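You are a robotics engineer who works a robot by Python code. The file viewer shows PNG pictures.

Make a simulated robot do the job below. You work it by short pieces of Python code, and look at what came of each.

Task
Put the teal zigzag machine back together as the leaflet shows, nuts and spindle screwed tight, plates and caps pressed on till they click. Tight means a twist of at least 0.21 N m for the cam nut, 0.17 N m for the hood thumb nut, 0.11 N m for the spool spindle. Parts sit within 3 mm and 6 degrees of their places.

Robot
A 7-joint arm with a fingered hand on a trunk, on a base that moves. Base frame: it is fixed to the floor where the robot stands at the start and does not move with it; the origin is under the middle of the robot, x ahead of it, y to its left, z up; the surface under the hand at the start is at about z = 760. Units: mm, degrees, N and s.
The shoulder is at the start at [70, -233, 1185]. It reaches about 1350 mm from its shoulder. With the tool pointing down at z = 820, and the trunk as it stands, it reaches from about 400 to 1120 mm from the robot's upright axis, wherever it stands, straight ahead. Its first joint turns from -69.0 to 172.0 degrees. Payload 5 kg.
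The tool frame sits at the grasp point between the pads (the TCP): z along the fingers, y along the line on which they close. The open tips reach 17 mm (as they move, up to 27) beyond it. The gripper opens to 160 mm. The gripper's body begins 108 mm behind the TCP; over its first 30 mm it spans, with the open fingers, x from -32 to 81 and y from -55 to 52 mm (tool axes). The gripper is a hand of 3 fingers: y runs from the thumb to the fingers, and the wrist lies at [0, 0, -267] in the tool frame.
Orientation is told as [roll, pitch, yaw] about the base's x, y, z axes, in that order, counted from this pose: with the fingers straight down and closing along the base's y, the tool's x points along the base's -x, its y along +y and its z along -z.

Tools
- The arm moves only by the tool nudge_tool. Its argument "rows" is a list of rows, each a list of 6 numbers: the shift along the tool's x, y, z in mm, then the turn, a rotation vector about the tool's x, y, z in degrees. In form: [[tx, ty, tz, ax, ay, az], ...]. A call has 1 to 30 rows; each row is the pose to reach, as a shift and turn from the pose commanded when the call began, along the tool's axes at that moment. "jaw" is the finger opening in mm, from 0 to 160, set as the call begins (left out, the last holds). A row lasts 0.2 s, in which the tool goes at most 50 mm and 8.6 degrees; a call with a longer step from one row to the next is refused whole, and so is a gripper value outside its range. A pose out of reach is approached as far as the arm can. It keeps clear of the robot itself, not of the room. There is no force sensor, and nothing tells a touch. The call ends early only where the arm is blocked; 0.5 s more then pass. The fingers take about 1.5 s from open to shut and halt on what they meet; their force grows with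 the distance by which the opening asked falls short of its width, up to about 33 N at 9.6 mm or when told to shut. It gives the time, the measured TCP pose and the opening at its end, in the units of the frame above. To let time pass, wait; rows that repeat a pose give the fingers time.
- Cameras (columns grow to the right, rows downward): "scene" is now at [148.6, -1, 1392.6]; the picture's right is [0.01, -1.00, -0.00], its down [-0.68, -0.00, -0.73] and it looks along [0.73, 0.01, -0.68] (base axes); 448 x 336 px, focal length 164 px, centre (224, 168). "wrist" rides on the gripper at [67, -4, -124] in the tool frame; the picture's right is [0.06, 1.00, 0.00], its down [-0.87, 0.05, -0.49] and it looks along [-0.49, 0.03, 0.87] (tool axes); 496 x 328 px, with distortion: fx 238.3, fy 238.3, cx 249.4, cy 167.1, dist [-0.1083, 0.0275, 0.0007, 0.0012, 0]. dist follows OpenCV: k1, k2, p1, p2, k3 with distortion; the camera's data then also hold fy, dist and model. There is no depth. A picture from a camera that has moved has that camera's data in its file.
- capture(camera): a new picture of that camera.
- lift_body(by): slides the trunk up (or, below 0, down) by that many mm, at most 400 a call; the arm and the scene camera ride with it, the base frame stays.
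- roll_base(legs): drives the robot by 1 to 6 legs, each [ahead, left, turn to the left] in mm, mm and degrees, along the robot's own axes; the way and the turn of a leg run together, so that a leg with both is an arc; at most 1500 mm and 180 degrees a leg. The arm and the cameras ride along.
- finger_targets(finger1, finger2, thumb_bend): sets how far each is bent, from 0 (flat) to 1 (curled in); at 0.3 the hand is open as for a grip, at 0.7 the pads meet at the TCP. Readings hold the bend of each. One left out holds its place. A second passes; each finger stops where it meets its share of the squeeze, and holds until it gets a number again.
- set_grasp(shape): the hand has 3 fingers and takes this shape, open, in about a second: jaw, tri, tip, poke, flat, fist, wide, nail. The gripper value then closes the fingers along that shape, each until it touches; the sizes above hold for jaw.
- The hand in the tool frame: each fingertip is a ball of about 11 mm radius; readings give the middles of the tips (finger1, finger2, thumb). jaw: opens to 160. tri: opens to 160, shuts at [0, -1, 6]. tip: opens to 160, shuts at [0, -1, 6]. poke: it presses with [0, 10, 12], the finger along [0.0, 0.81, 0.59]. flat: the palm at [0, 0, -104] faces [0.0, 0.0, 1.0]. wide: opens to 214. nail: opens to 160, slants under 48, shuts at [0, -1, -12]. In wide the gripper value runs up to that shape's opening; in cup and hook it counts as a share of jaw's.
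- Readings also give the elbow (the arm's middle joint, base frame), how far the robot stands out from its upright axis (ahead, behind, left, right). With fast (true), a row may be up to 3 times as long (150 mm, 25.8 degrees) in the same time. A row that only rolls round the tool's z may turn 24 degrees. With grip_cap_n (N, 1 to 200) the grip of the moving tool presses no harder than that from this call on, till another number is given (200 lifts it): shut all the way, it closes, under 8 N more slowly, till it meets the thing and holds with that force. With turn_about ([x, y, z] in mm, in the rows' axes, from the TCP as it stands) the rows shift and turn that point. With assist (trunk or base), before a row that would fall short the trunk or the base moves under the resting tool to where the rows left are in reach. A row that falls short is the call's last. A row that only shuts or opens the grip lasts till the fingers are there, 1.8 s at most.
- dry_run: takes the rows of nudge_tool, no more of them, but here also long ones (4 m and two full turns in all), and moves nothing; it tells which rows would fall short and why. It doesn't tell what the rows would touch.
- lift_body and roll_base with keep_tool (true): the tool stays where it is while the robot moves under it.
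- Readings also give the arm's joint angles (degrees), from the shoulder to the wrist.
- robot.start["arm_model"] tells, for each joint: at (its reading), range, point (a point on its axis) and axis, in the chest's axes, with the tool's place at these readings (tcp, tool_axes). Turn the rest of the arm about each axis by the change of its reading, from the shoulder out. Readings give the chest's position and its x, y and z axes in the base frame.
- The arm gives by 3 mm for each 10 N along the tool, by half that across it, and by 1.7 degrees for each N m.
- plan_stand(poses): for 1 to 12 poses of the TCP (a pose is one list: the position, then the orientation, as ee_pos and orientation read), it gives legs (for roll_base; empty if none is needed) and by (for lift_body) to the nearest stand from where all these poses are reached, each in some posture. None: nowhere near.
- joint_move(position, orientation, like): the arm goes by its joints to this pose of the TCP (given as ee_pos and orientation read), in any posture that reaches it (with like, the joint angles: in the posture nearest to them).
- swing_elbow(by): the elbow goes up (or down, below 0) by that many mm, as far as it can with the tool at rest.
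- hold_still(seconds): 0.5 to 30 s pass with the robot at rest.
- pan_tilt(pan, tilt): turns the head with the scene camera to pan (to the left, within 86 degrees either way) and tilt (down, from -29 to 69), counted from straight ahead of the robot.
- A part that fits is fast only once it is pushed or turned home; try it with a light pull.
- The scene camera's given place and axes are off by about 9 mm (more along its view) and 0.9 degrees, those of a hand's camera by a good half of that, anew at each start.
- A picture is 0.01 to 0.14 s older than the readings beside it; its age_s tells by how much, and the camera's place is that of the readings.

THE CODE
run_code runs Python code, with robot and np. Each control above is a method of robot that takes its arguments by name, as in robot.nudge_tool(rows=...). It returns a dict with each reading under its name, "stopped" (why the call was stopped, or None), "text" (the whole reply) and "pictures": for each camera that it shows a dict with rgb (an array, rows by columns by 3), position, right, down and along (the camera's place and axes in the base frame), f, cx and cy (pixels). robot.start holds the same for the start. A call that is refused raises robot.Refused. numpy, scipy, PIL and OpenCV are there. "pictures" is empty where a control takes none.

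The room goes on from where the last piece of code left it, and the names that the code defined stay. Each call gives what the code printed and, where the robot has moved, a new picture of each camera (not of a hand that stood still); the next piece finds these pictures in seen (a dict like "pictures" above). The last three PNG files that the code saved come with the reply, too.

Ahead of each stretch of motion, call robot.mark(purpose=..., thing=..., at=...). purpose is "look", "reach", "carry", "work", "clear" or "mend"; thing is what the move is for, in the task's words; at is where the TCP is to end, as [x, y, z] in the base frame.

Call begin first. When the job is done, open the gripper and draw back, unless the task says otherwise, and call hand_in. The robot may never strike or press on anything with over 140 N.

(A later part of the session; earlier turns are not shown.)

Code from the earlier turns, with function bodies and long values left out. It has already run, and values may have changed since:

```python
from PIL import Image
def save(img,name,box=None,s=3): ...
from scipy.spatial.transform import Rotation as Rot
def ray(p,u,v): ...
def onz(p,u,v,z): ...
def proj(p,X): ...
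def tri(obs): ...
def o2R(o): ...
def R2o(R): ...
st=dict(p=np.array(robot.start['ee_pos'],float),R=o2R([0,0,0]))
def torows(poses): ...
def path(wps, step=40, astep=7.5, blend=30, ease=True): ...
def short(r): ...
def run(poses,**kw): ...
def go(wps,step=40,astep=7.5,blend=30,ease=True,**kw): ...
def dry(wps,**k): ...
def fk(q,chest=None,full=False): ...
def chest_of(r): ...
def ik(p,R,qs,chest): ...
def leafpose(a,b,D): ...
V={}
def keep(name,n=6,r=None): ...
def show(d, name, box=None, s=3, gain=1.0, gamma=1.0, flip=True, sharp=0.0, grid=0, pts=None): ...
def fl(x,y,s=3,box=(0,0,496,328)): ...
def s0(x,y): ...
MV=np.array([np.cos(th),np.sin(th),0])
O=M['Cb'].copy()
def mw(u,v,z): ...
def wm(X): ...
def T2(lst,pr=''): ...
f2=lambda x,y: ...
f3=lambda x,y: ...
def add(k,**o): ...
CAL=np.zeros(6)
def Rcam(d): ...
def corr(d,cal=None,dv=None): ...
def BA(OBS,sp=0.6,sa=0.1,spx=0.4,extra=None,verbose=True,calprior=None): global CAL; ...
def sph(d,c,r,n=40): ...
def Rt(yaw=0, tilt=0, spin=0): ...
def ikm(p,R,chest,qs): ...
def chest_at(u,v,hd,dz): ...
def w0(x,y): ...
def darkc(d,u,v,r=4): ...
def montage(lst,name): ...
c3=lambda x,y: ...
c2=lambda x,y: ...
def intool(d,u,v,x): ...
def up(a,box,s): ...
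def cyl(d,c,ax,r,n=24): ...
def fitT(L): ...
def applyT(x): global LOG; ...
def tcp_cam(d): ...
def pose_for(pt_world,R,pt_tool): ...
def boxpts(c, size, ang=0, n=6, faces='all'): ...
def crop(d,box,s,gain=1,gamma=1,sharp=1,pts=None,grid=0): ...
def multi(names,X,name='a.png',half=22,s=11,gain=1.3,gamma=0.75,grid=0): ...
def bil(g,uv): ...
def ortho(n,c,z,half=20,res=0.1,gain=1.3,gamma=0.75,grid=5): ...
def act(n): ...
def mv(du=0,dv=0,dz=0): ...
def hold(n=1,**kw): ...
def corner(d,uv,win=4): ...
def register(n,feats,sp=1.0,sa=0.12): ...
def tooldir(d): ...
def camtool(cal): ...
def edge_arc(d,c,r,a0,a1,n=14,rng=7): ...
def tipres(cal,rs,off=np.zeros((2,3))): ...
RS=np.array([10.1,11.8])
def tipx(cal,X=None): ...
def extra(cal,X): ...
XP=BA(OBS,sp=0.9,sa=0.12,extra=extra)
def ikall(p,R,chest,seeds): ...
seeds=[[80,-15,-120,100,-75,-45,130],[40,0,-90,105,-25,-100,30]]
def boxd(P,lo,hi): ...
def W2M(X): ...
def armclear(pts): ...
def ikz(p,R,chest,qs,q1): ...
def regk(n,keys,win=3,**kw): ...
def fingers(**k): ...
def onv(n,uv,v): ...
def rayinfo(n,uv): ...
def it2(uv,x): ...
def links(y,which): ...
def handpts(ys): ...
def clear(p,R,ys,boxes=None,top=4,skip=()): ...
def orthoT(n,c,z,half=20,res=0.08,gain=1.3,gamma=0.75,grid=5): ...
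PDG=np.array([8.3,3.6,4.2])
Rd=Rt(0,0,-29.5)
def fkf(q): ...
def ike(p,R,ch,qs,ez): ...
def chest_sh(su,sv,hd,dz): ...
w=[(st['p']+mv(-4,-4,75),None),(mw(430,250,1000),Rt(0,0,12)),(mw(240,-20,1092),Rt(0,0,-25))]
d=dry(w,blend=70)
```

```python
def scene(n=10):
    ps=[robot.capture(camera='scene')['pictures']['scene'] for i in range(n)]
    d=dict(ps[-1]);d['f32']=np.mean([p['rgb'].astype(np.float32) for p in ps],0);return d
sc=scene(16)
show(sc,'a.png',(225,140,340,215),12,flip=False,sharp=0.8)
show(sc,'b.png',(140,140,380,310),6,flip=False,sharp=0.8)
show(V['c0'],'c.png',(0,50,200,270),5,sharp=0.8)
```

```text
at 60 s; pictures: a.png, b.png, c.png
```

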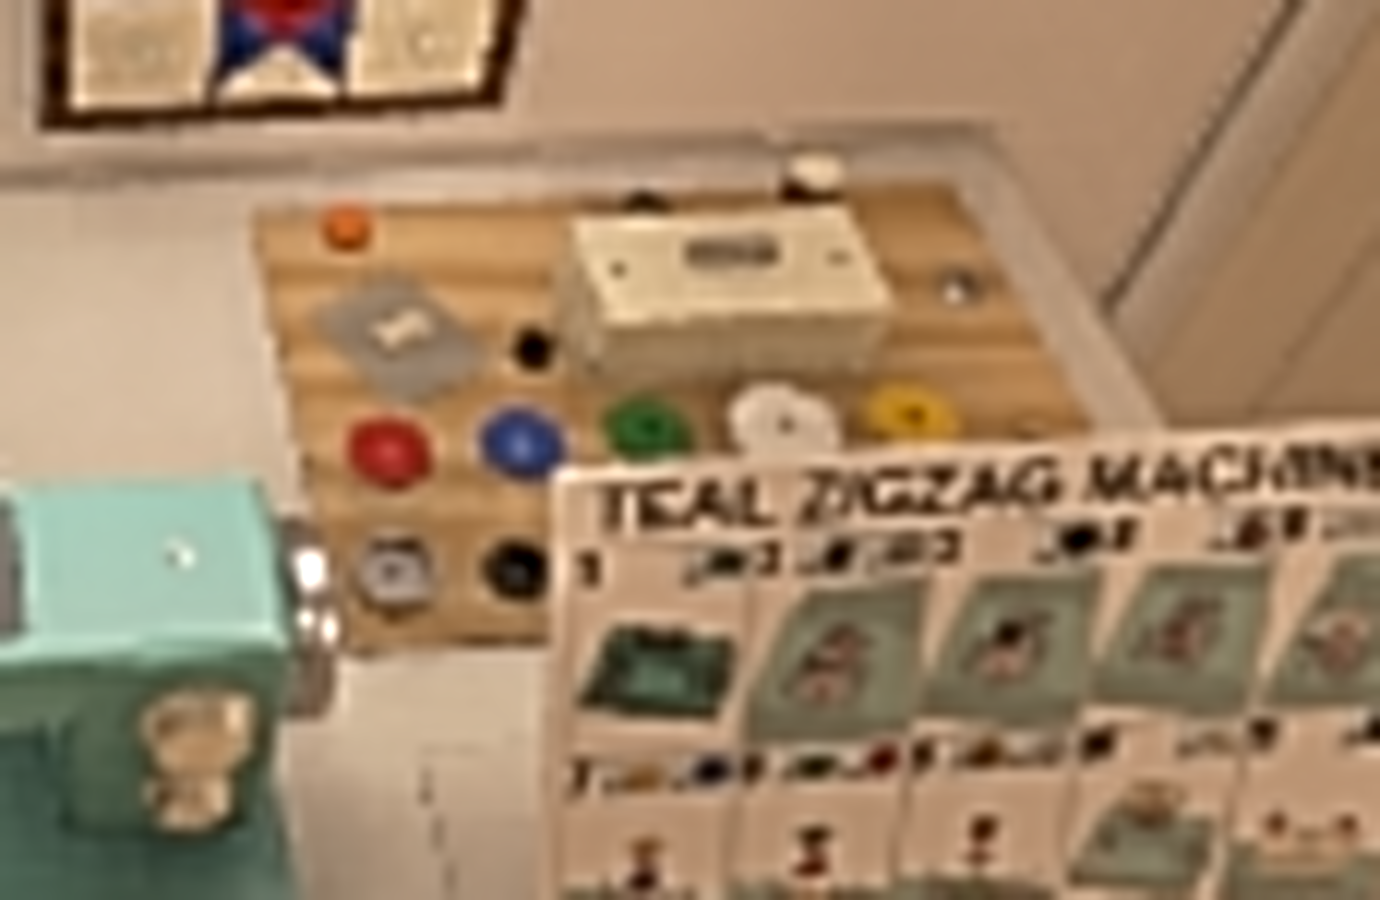

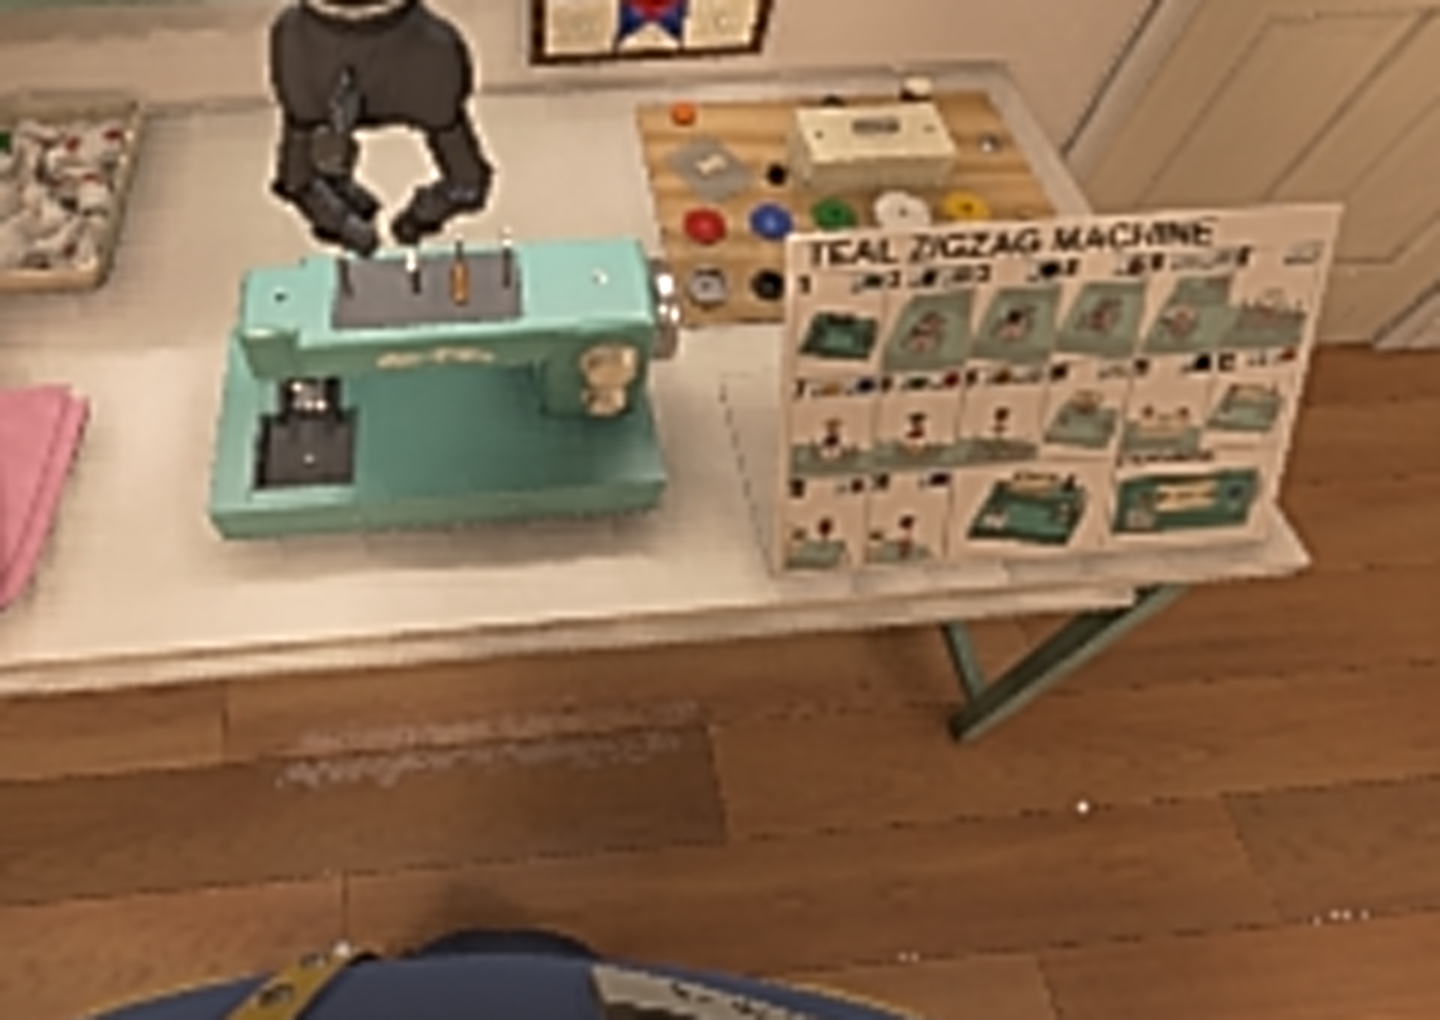

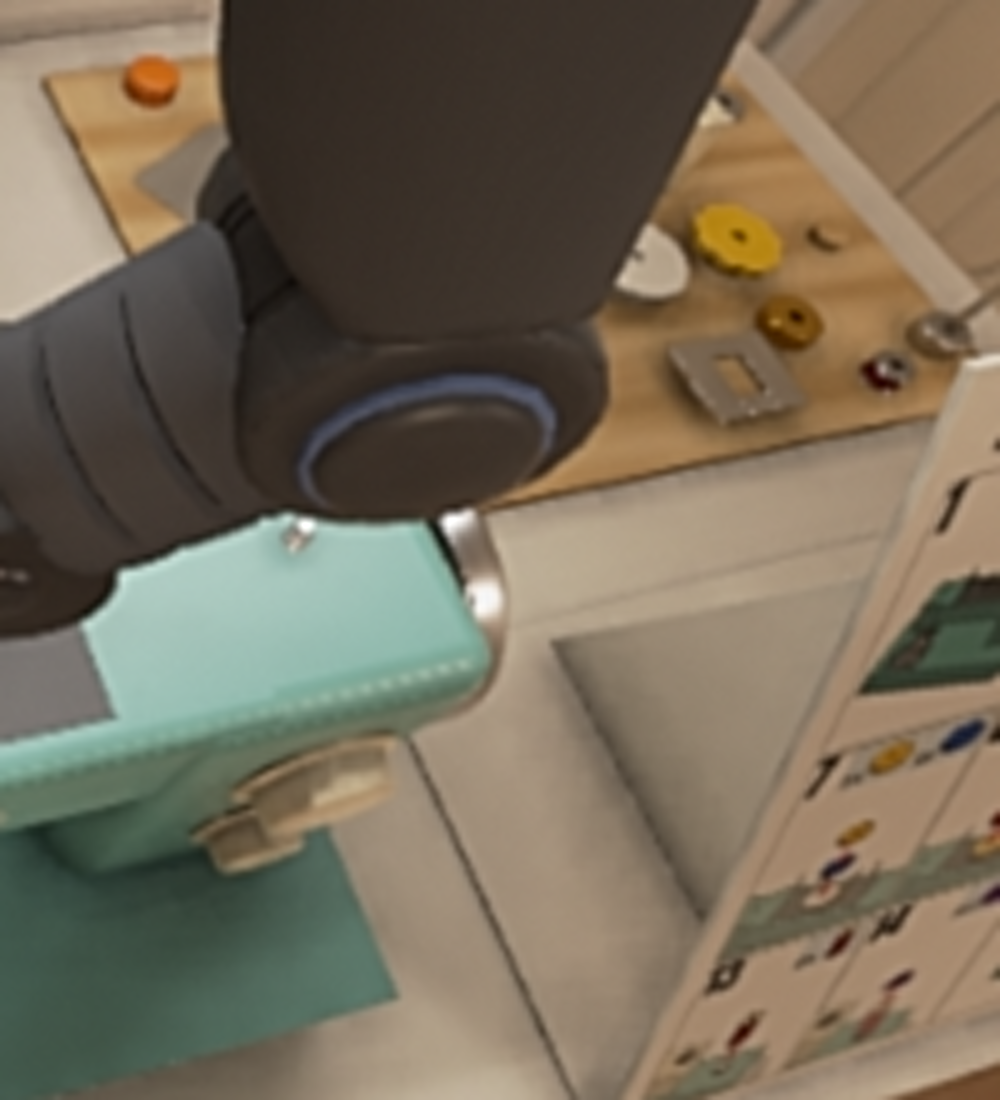

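```python
LOG=[]
robot.mark(purpose='mend',thing='feed dog',at=list(map(float,mw(510,300,900))))
w=[(mw(250,70,1080),Rt(0,0,0)),(mw(430,220,980),Rt(0,-6,0)),(mw(510,300,900),Rt(0,-8,0))]
d=dry(w,blend=70)
if 'every row' in d['text']:
    r=robot.set_grasp(shape='nail');print(r['fingertips'],r['bend'],r['gripper_width'])
    go(w,blend=70);print(st['r']['fingertips'],st['r']['joint angles'])
    keep('c1',10);show(V['c1'],'a.png',None,3,sharp=0.7,gamma=0.8)
```

```text
every row is in reach
fingertips at the last pose, as now bent (base frame): [[911.0, -102.0, 899.0], [937.0, -87.0, 893.0], [932.0, -123.0, 899.0]]
[[15.1, 85.2, 8.1], [-15.2, 85.3, 9.6], [-0.5, -88.7, 5.8]] [0.32, 0.33, 0.32] 159.7
t=65.7 pos=[928.0, -113.5, 899.0] ori=[0.0, 7.7, 14.4] w=159.5 stop=None err [-1.12 -1.73 -1.  ] [ 0.07 -0.29  0.1 ]
[[14.6, 90.4, 7.1], [-14.9, 90.6, 6.4], [-0.3, -92.1, 5.2]] [97.9, 28.4, -131.0, 59.0, -67.6, 27.7, 27.1]
at 66 s; pictures: scene, wrist, a.png
```

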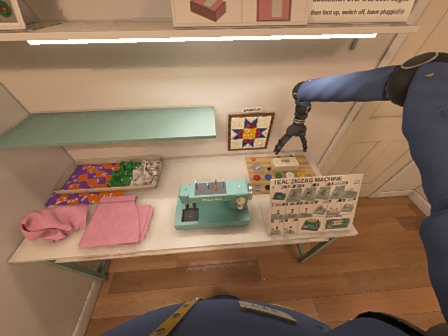

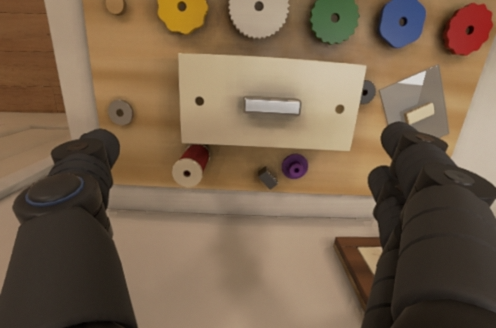

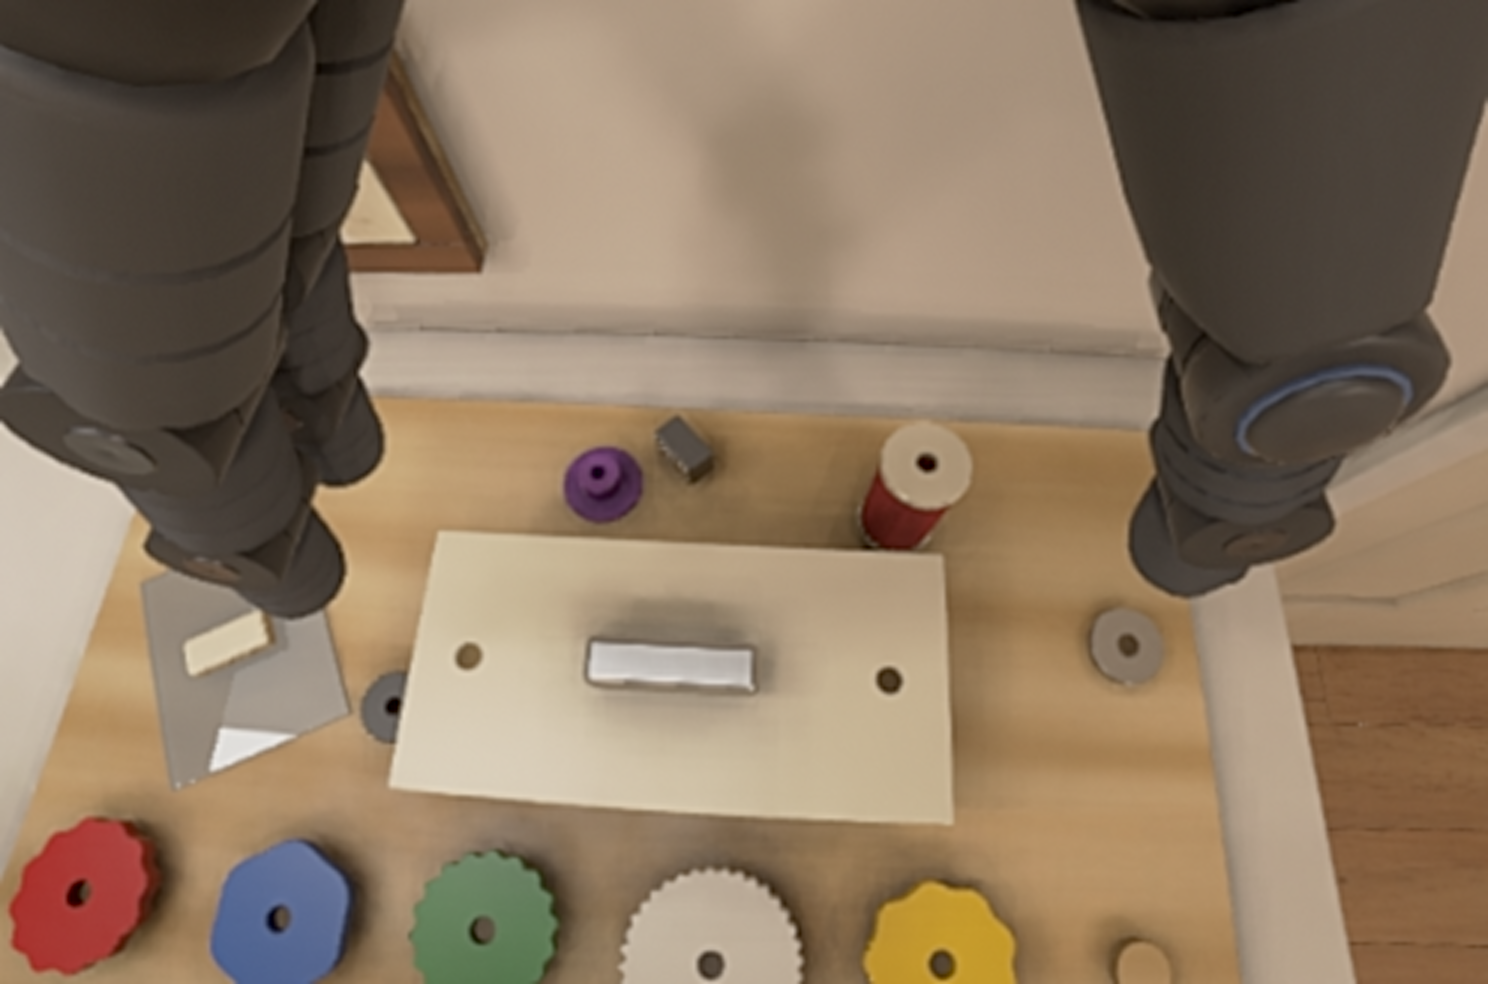

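```python
keep('c1',24)
regk('c1',['hBR2','hBL2','spool','hoodL2','washer','cvF'])
show(V['c1'],'a.png',(250,158,312,196),22,gain=1.4,gamma=0.7,sharp=1.5)
montage([ortho('c1',(478,365),782,30,0.08,1.4,0.7),ortho('c1',(478,365),766,30,0.08,1.4,0.7)],'b.png')
print(proj(corr(V['c1']),XP['purple']),darkc(V['c1'],*fl(598,472),r=3),wm(V['c1']['position']))
```

```text
c1 dv [ 0.24 -0.18 -0.78  0.12  0.02 -0.06] res [-0.6 -0.3 -0.4 -0.6  0.4  0.2 -0.2  0.   0.3  0.1  1.5  0.8]
[[296.85 169.74]] (np.float64(296.21773937867454), np.float64(169.7979829209613)) [ 515.67  250.86 1031.1 ]
at 66 s; pictures: a.png, b.png
```

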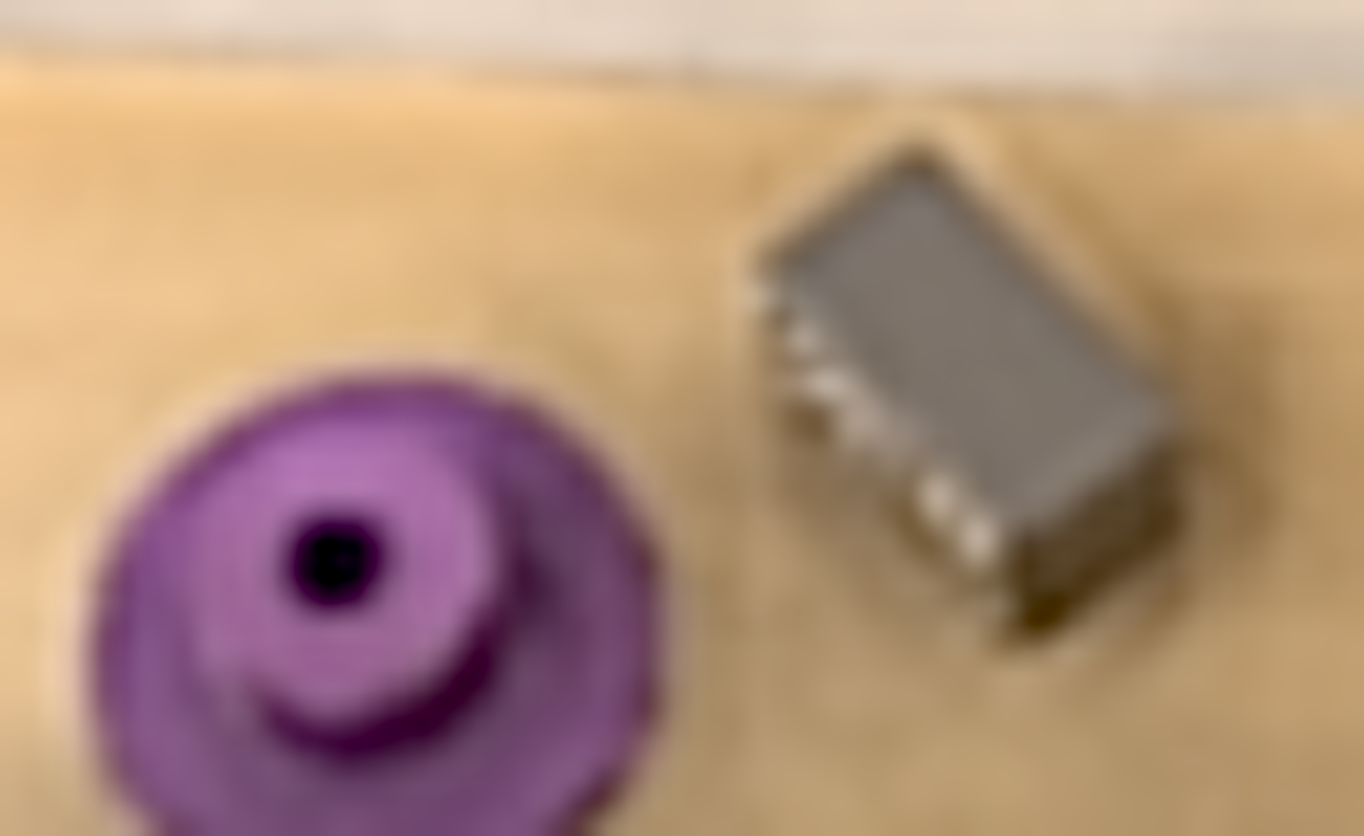

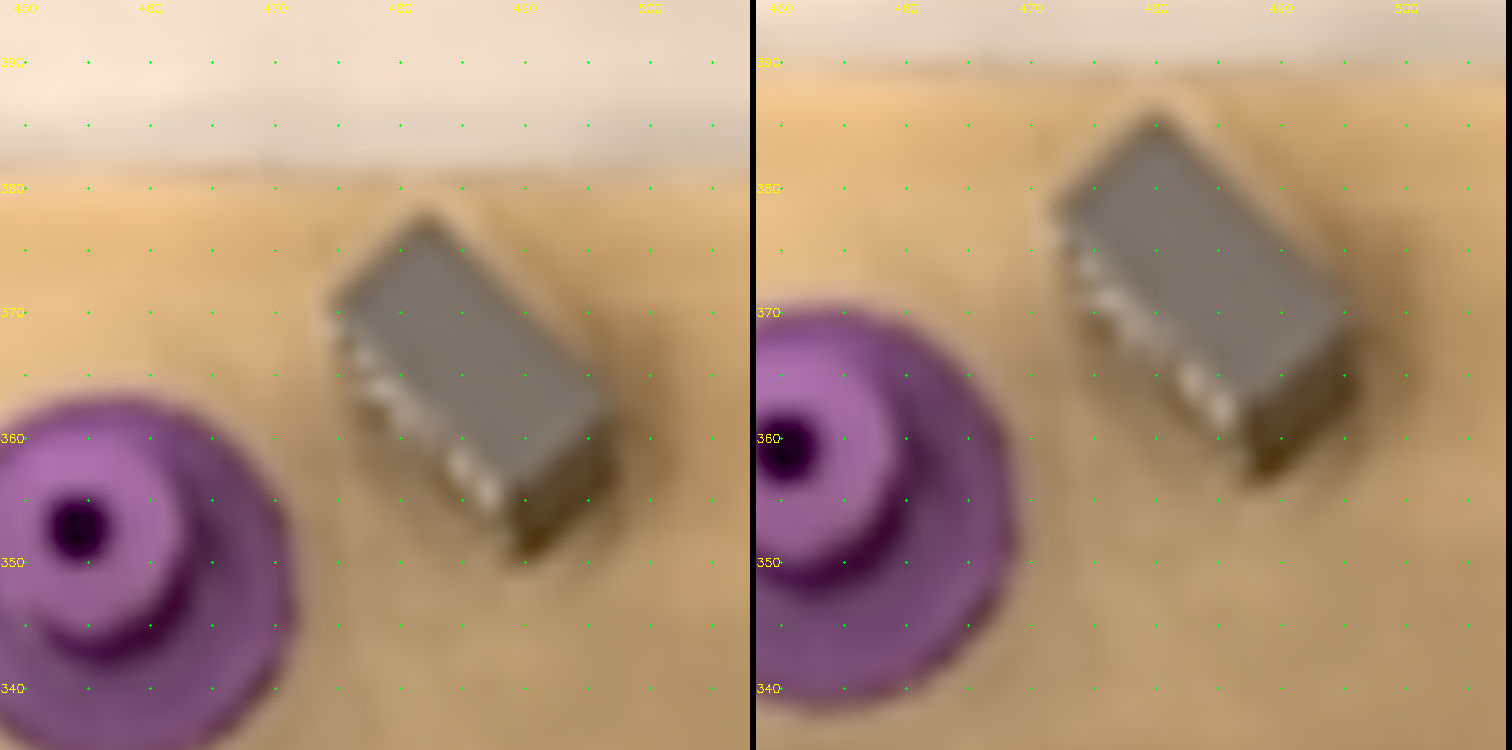

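```python
PD2=np.array([-7.9,-0.4,4.2])
for th_ in (52,56,60,64):
    R=Rt(0,th_,204);p,_=pose_for(mw(-99,2.5,831.5),R,PD2)
    print(th_,clear(p,R,(100,16,18),top=4,skip=('foot','ledNL','ledNR','bedNR','bedNL','needle','socket')))
BB={'hood':((415,240,760),(572,316,821.5)),'handle':((468,268,820),(520,288,838)),'wall':((-900,437,700),(900,500,2000)),'frame':((131,420,810),(406,440,1090)),'spool':((553,332,760),(582,360,821)),'purple':((440,339,760),(468,367,770)),'purpleK':((447,346,760),(461,360,781)),'board':((253,80,700),(684,391,766)),'table':((-900,-178,700),(720,425,760))}
Rg3=Rt(0,0,-24);p,_=pose_for(mw(485,366,786.5),Rg3,[-7.9,-0.4,0])
print(clear(p,Rg3,(66,25,26),BB,top=7))
robot.mark(purpose='mend',thing='feed dog',at=list(map(float,p)))
r=robot.set_grasp(shape='tip')
fingers(finger1=0.43,finger2=0.62,thumb_bend=0.62)
go([(p+mv(0,-8,75),Rg3),(p+[0,0,45],Rg3)],step=25,blend=15);keep('c2',12);print(st['r']['fingertips'])
regk('c2',['hBR2','hBL2','spool']);pa,Ra=act('c2');print(pa-st['p'],wm(pa+Ra@[-7.9,-0.4,0]))
montage([ortho('c2',(480,365),781,30,0.08,1.4,0.7),ortho('c1',(480,365),781,30,0.08,1.4,0.7)],'b.png')
```

```text
52 [(-13.0, 'arm', 'f12'), (0.1, 'head', 'f12'), (11.5, 'bedL', 'th0'), (11.7, 'ledL', 'th1')]
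56 [(-13.0, 'arm', 'f12'), (2.9, 'head', 'f12'), (10.2, 'ledL', 'th1'), (10.3, 'bedL', 'th1')]
60 [(-13.0, 'arm', 'f12'), (6.6, 'head', 'f12'), (8.5, 'bedL', 'th1'), (8.7, 'ledL', 'th1')]
64 [(-13.0, 'arm', 'f12'), (6.3, 'bedL', 'th1'), (7.1, 'ledL', 'th1'), (9.1, 'head', 'f12')]
[(3.7, 'board', 'f10'), (8.8, 'purple', 'f20'), (9.7, 'table', 'f10'), (11.4, 'hood', 'th1'), (12.9, 'purpleK', 'f20'), (13.8, 'spool', 'th2'), (25.0, 'frame', 'f22')]
t=68.5 pos=[927.9, -113.5, 899.0] ori=[0.0, 7.7, 14.4] w=125.5 stop=None [0.35, 0.45, 0.35] [[15.7, 80.0, 6.7], [-14.6, 57.9, 12.5], [-0.2, -59.1, 14.0]]
t=70.2 pos=[981.6, -69.2, 833.7] ori=[0.1, 0.1, -9.6] w=98.7 stop=None err [2.42 0.32 2.2 ] [0.12 0.08 0.1 ]
[[15.2, 69.7, 6.9], [-14.7, 34.9, 11.2], [0.0, -42.6, 10.9]]
c2 dv [-0.06 -1.09 -2.09 -0.03  0.03  0.06] res [-0.5  1.  -0.1 -0.   3.6 -3.5]
[ 1.82 -0.72  0.19] [486.14 367.59 831.67]
at 70 s; pictures: scene, wrist, b.png
```

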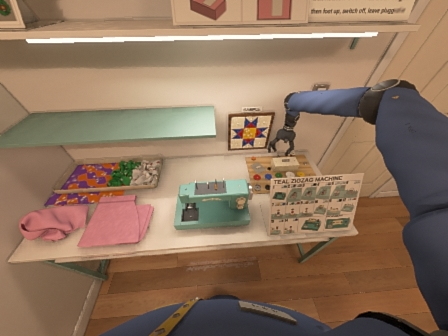

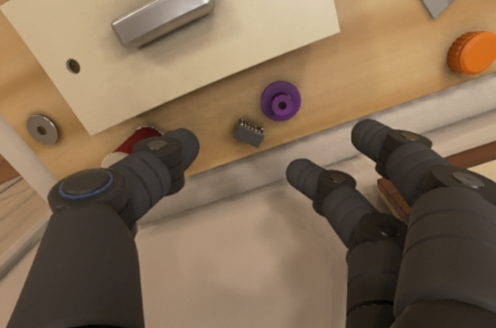

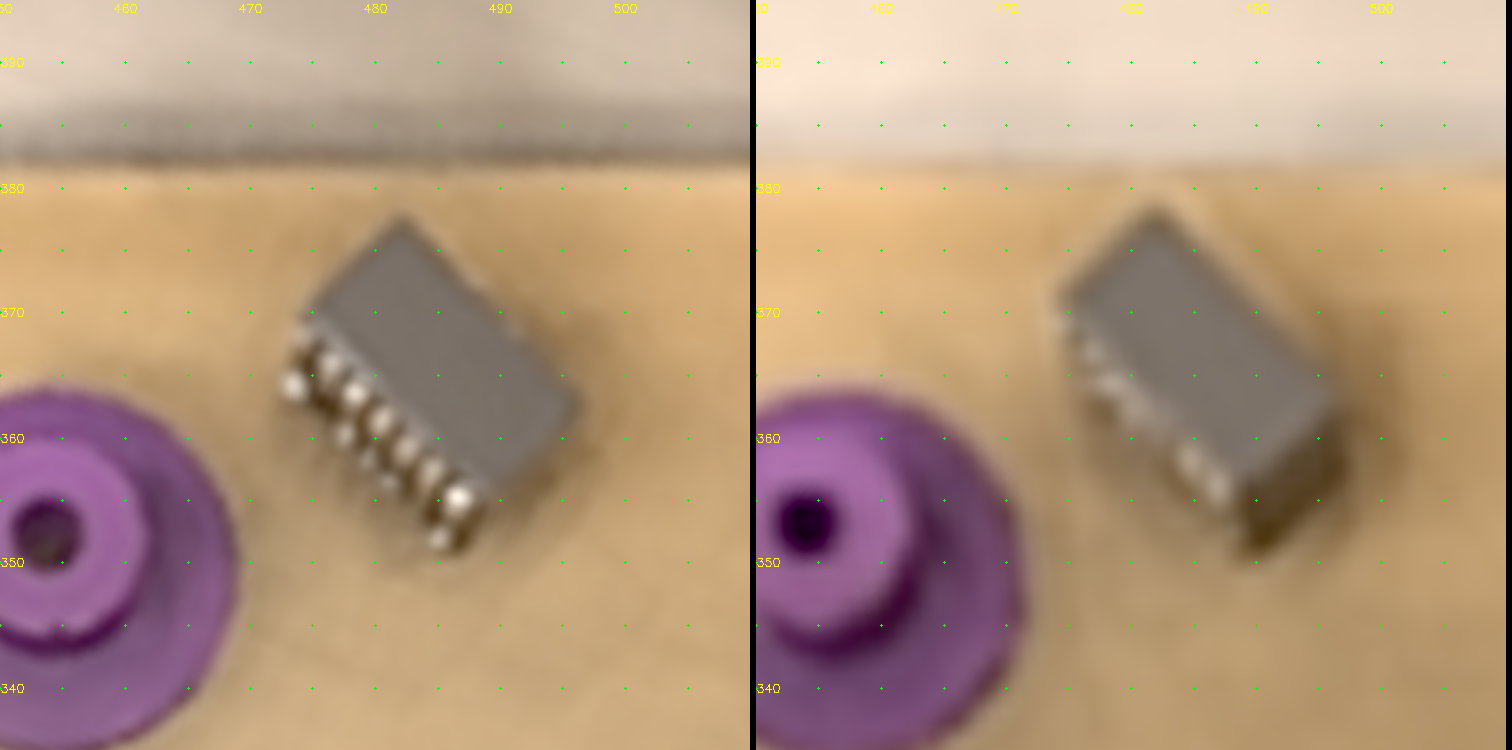

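```python
p,_=pose_for(mw(485.2,366.2,786.6),Rg3,[-7.9,-1,0]);p=p-np.array([1.8,-0.5,0.6])
go([(p+[0,0,22],Rg3)],step=8,grip_cap_n=22);print(st['r']['fingertips'],st['r']['bend'])
keep('c3',8);regk('c3',['hBR2','hBL2']);pa,Ra=act('c3');print(pa-st['p'],wm(pa+Ra@[-7.9,-1,0]))
ct=camtool(CAL);pts=np.vstack([sph(ct,np.array(t),RS[int(i==2)]) for i,t in enumerate(st['r']['fingertips'])])
show(V['c3'],'a.png',(140,80,400,220),5,sharp=0.7,gamma=0.7,gain=1.2,pts=pts)
o,d_=ray(sc,215,108);t=(437-(o-O)@MV)/(d_@MV);X=wm(o+t*d_);print('shelf back right',X,'front right',wm(onz(sc,215,133,X[2])))
```

```text
t=71.5 pos=[978.5, -69.8, 808.6] ori=[0.1, 0.0, -9.6] w=79.3 stop=None err [ 0.78 -1.23  0.6 ] [ 0.1  -0.02  0.1 ]
[[15.0, 64.9, 5.7], [-15.1, 25.9, 6.0], [0.3, -27.8, 5.0]] [0.43, 0.62, 0.62]
c3 dv [-0.19 -0.29  0.73 -0.01  0.   -0.14] res [-0.1 -0.2  0.1  0.1]
[ 0.54 -0.39  1.28] [484.78 365.01 809.28]
shelf back right [  55.7   437.   1112.75] front right [  46.86  197.36 1112.75]
at 72 s; pictures: scene, wrist, a.png
```

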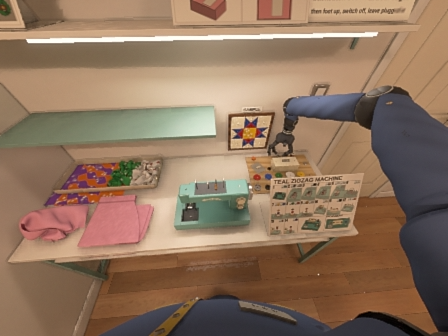

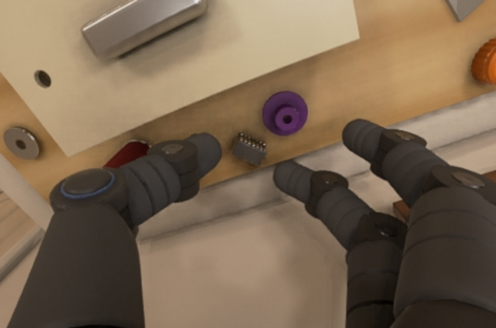

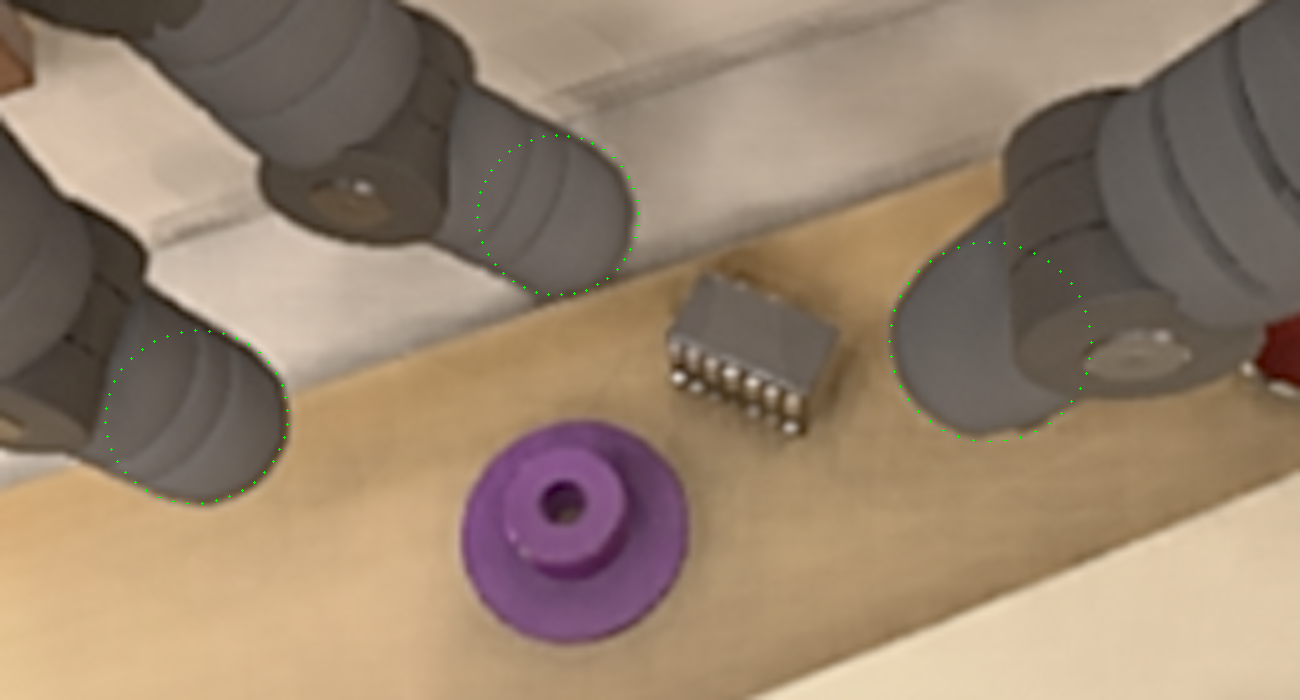

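```python
go([(st['p']+mv(0.3,1.0,-22.4),None)],step=9)
keep('c4',6)
fingers(finger2=0.75,thumb_bend=0.74)
keep('c5',6)
montage([crop(V[n],(185,110,315,200),6,1.3,0.7) for n in('c4','c5')],'a.png')
```

```text
t=72.8 pos=[979.1, -68.9, 786.7] ori=[0.0, 0.0, -9.6] w=79.3 stop=None err [ 0.34 -0.29  1.1 ] [0.  0.  0.1]
t=73.9 pos=[980.0, -69.7, 786.7] ori=[-0.1, 0.0, -9.8] w=67.4 stop=None [0.43, 0.66, 0.68] [[15.0, 64.9, 5.7], [-15.3, 20.4, 4.9], [0.4, -16.5, 5.1]]
at 74 s; pictures: scene, wrist, t.png, a.png
```

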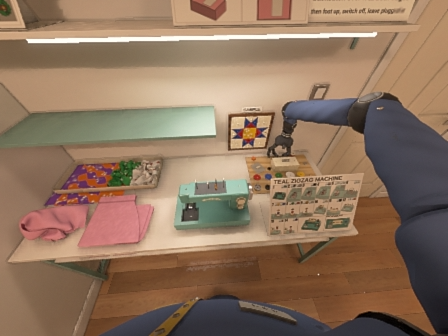

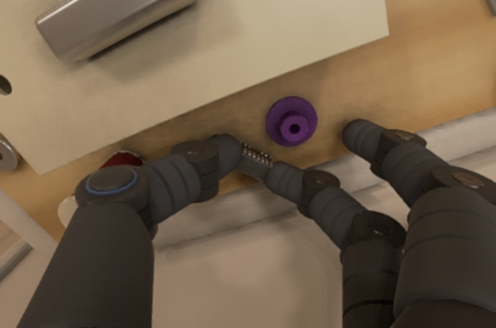

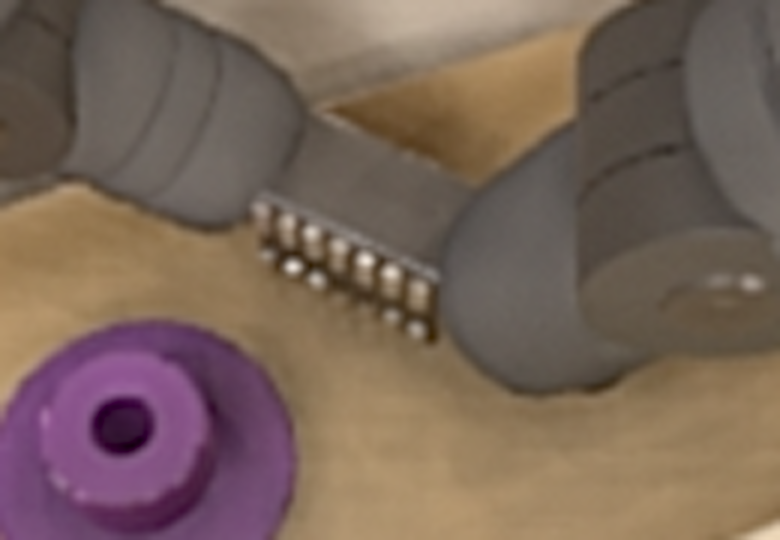

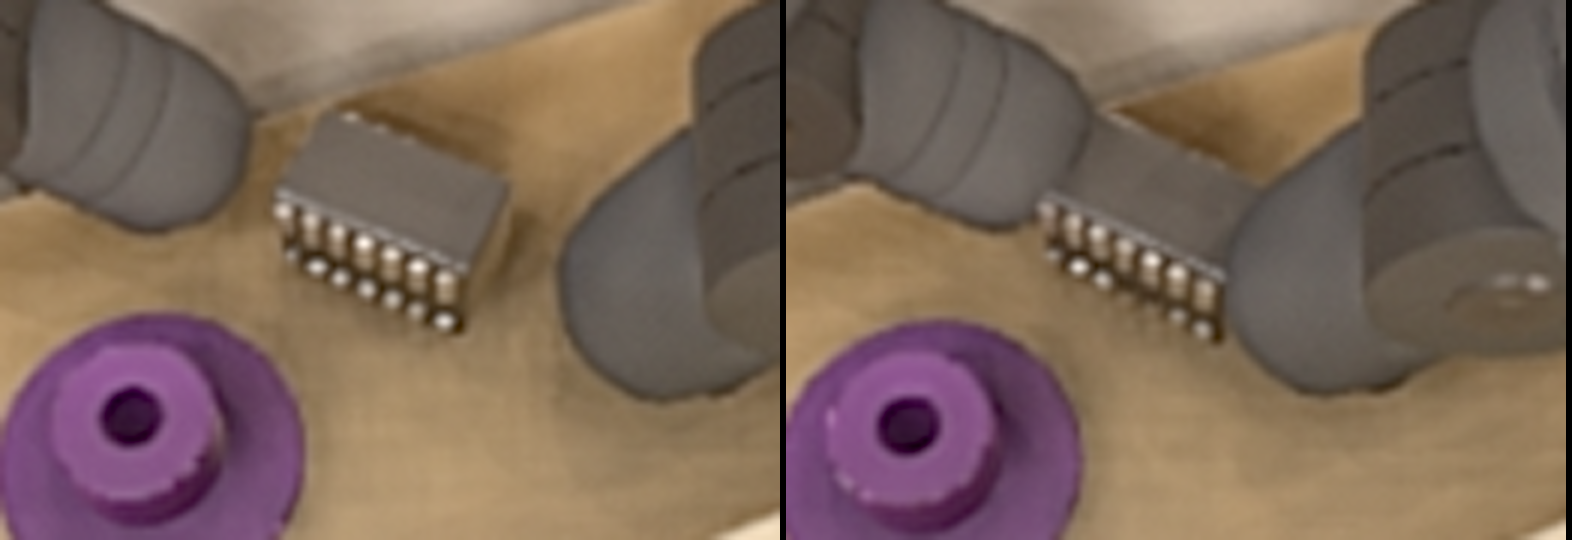

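```python
robot.mark(purpose='mend',thing='feed dog',at=list(map(float,mw(135,260,781))))
go([(st['p']+mv(0,0,12),None),(st['p']+mv(-8,0,45),None)],step=9);print(st['r']['fingertips'],st['r']['bend'])
keep('c6',6)
montage([crop(V[n],(185,110,315,200),6,1.3,0.7) for n in('c5','c6')],'a.png')
```

```text
t=75.8 pos=[978.1, -62.7, 831.3] ori=[-0.1, 0.0, -9.6] w=67.4 stop=None err [ 1.31 -1.84  0.7 ] [-0.1   0.02  0.1 ]
[[15.0, 64.9, 5.7], [-15.3, 20.4, 4.9], [0.4, -16.5, 5.1]] [0.43, 0.66, 0.69]
at 76 s; pictures: scene, wrist, t.png, a.png
```

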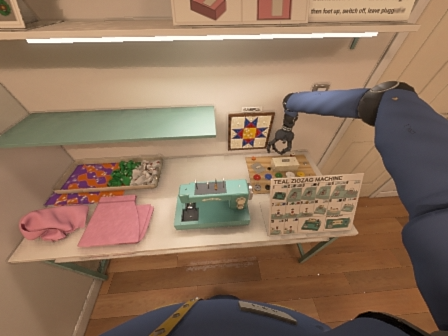

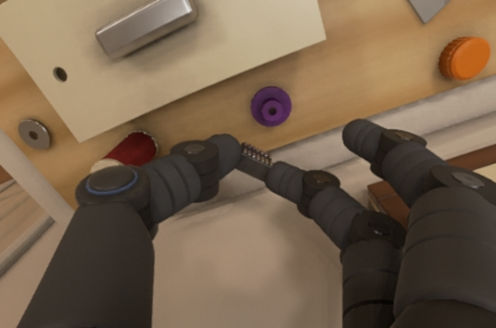

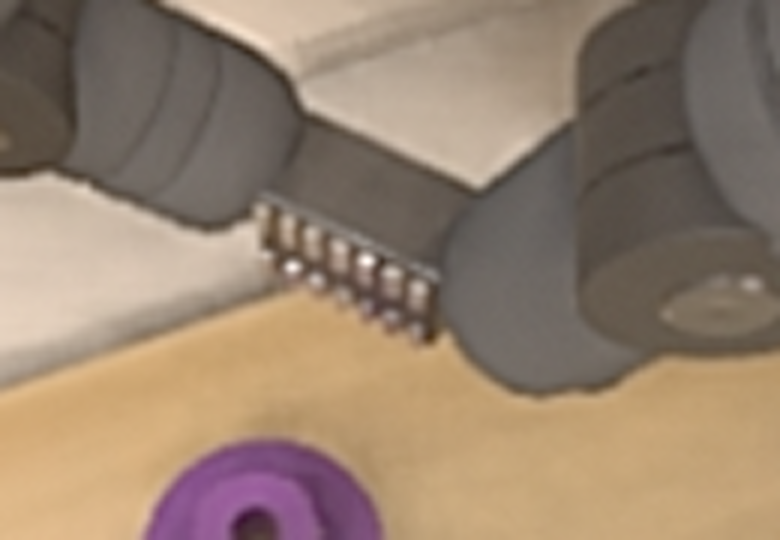

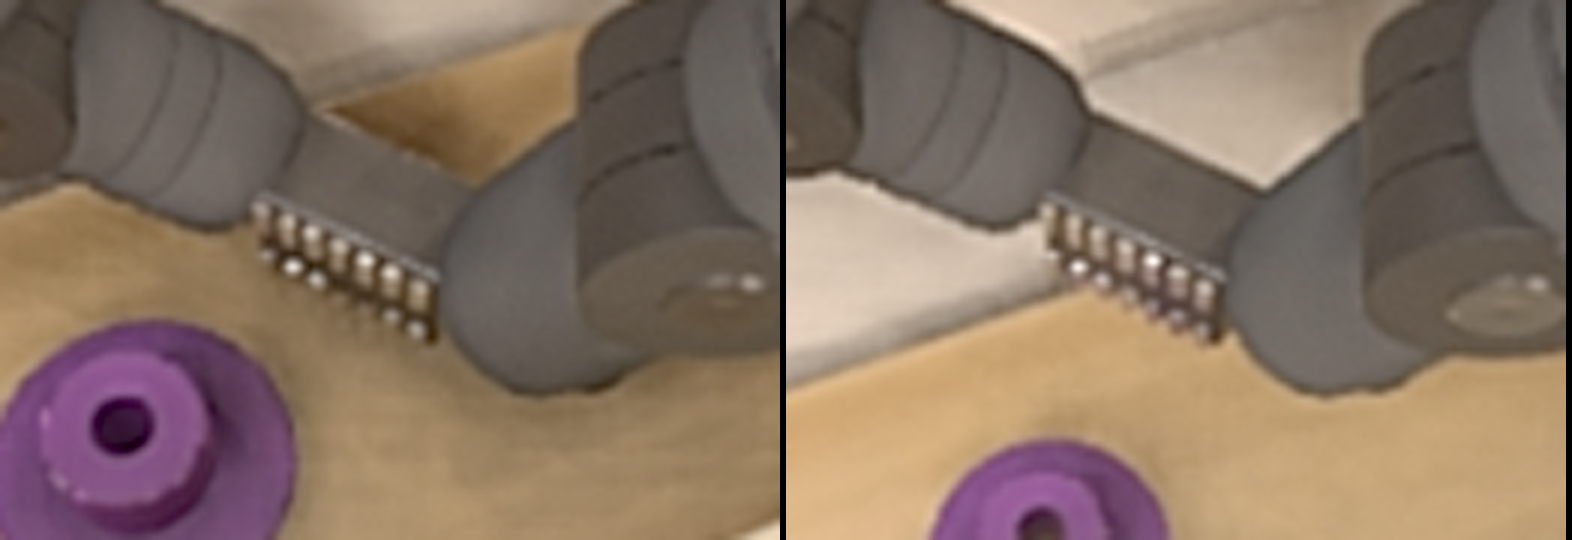

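```python
Image.fromarray(orthoT('c6',(-7,1),5.5,22,0.07)).save('a.png')
PDs=np.array([-8,1.5,13.5])
for yw,ln_ in ((0,38),(0,45),(-20,45),(-30,45),(-30,50)):
    R=Rt(yw,-ln_,23)
    print(yw,ln_);dry([(st['p']+mv(-30,-10,30),None),pose_for(mw(260,260,870),Rt(yw/2,-ln_/2,5),PDs),pose_for(mw(140,190,815),R,PDs),pose_for(mw(140,190,771),R,PDs)])
```

```text
0 38
would fall short: row 11, 12 (row 11: joint 3, 5 at its end (1 is at the shoulder); short by 22.0 mm and 3.0 degrees; the last pose is in reach with the trunk moved by 100.0 mm; with assist the robot looks for a place from which the rows are in reach)
fingertips at the last pose, as now bent (base frame): [[689.0, 259.0, 806.0], [731.0, 239.0, 779.0], [741.0, 201.0, 779.0]]
0 45
would fall short: row 10, 11, 12, 13 (row 10: joint 3, 5 at its end (1 is at the shoulder); short by 22.0 mm and 5.0 degrees; the last pose is in reach with the trunk moved by 100.0 mm; with assist the robot looks for a place from which the rows are in reach)
fingertips at the last pose, as now bent (base frame): [[693.0, 260.0, 809.0], [732.0, 239.0, 778.0], [742.0, 201.0, 778.0]]
-20 45
would fall short: row 10, 11, 12 (row 10: joint 3 at its end (1 is at the shoulder); short by 9.0 mm and 2.0 degrees; another posture of the arm reaches the last pose; with assist the robot looks for a place from which the rows are in reach)
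fingertips at the last pose, as now bent (base frame): [[710.0, 270.0, 809.0], [739.0, 238.0, 778.0], [736.0, 199.0, 778.0]]
-30 45
every row is in reach
fingertips at the last pose, as now bent (base frame): [[719.0, 273.0, 809.0], [742.0, 236.0, 778.0], [732.0, 198.0, 778.0]]
-30 50
would fall short: row 10, 11, 12 (row 10: joint 3 at its end (1 is at the shoulder); short by 8.0 mm and 2.0 degrees; another posture of the arm reaches the last pose; with assist the robot looks for a place from which the rows are in reach)
fingertips at the last pose, as now bent (base frame): [[722.0, 273.0, 812.0], [743.0, 236.0, 778.0], [733.0, 198.0, 778.0]]
at 76 s; pictures: scene, wrist, a.png
```

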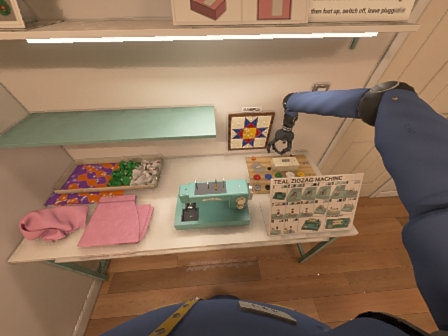

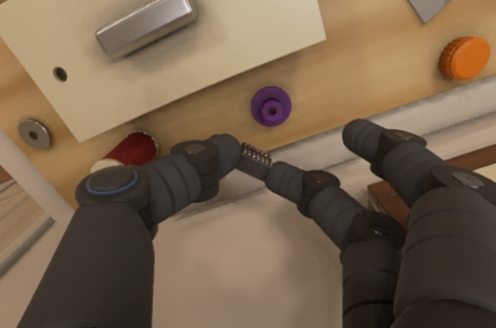

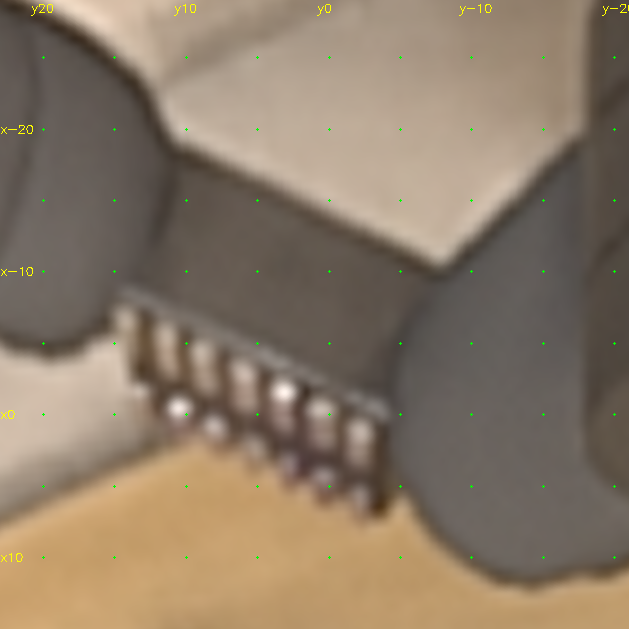

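```python
r=robot.lift_body(by=90);st['r']=r;print(short(r),r['joint angles'],r['fingertips'])
st['p']=st['p']+np.array([0,0,90.]);print(np.array(r['ee_pos'])-st['p'])
PDs=np.array([-9.3,2.8,13.5])
for yw,ln_ in ((0,45),(-10,45),(-10,50)):
    R=Rt(yw,-ln_,24.3)
    print(yw,ln_);dry([pose_for(mw(300,270,885),Rt(yw/2,-ln_/3,0),PDs),pose_for(mw(140,180,815),R,PDs),pose_for(mw(140,180,771),R,PDs)])
```

```text
t=77.5 pos=[978.6, -62.3, 919.6] ori=[-0.1, 0.0, -9.6] w=67.4 stop=None [90.2, 25.5, -124.1, 52.1, -61.8, 20.0, 51.4] [[15.0, 64.9, 5.7], [-15.3, 20.4, 4.9], [0.4, -16.5, 5.1]]
[ 1.81 -1.44 -1.  ]
0 45
would fall short: row 10, 11, 12, 13 (row 10: joint 3, 5 at its end (1 is at the shoulder); short by 33.0 mm and 7.0 degrees; another posture of the arm reaches the last pose; with assist the robot looks for a place from which the rows are in reach)
fingertips at the last pose, as now bent (base frame): [[684.0, 254.0, 810.0], [723.0, 235.0, 779.0], [734.0, 197.0, 778.0]]
-10 45
would fall short: row 9, 10, 11, 12 (row 9: joint 3, 5 at its end (1 is at the shoulder); short by 10.0 mm and 2.0 degrees; another posture of the arm reaches the last pose; with assist the robot looks for a place from which the rows are in reach)
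fingertips at the last pose, as now bent (base frame): [[691.0, 261.0, 810.0], [726.0, 235.0, 779.0], [730.0, 196.0, 778.0]]
-10 50
would fall short: row 9, 10, 11, 12, 13 (row 9: joint 3 at its end (1 is at the shoulder); short by 18.0 mm and 4.0 degrees; another posture of the arm reaches the last pose; with assist the robot looks for a place from which the rows are in reach)
fingertips at the last pose, as now bent (base frame): [[695.0, 261.0, 813.0], [727.0, 235.0, 778.0], [731.0, 196.0, 777.0]]
at 77 s; pictures: scene, wrist
```

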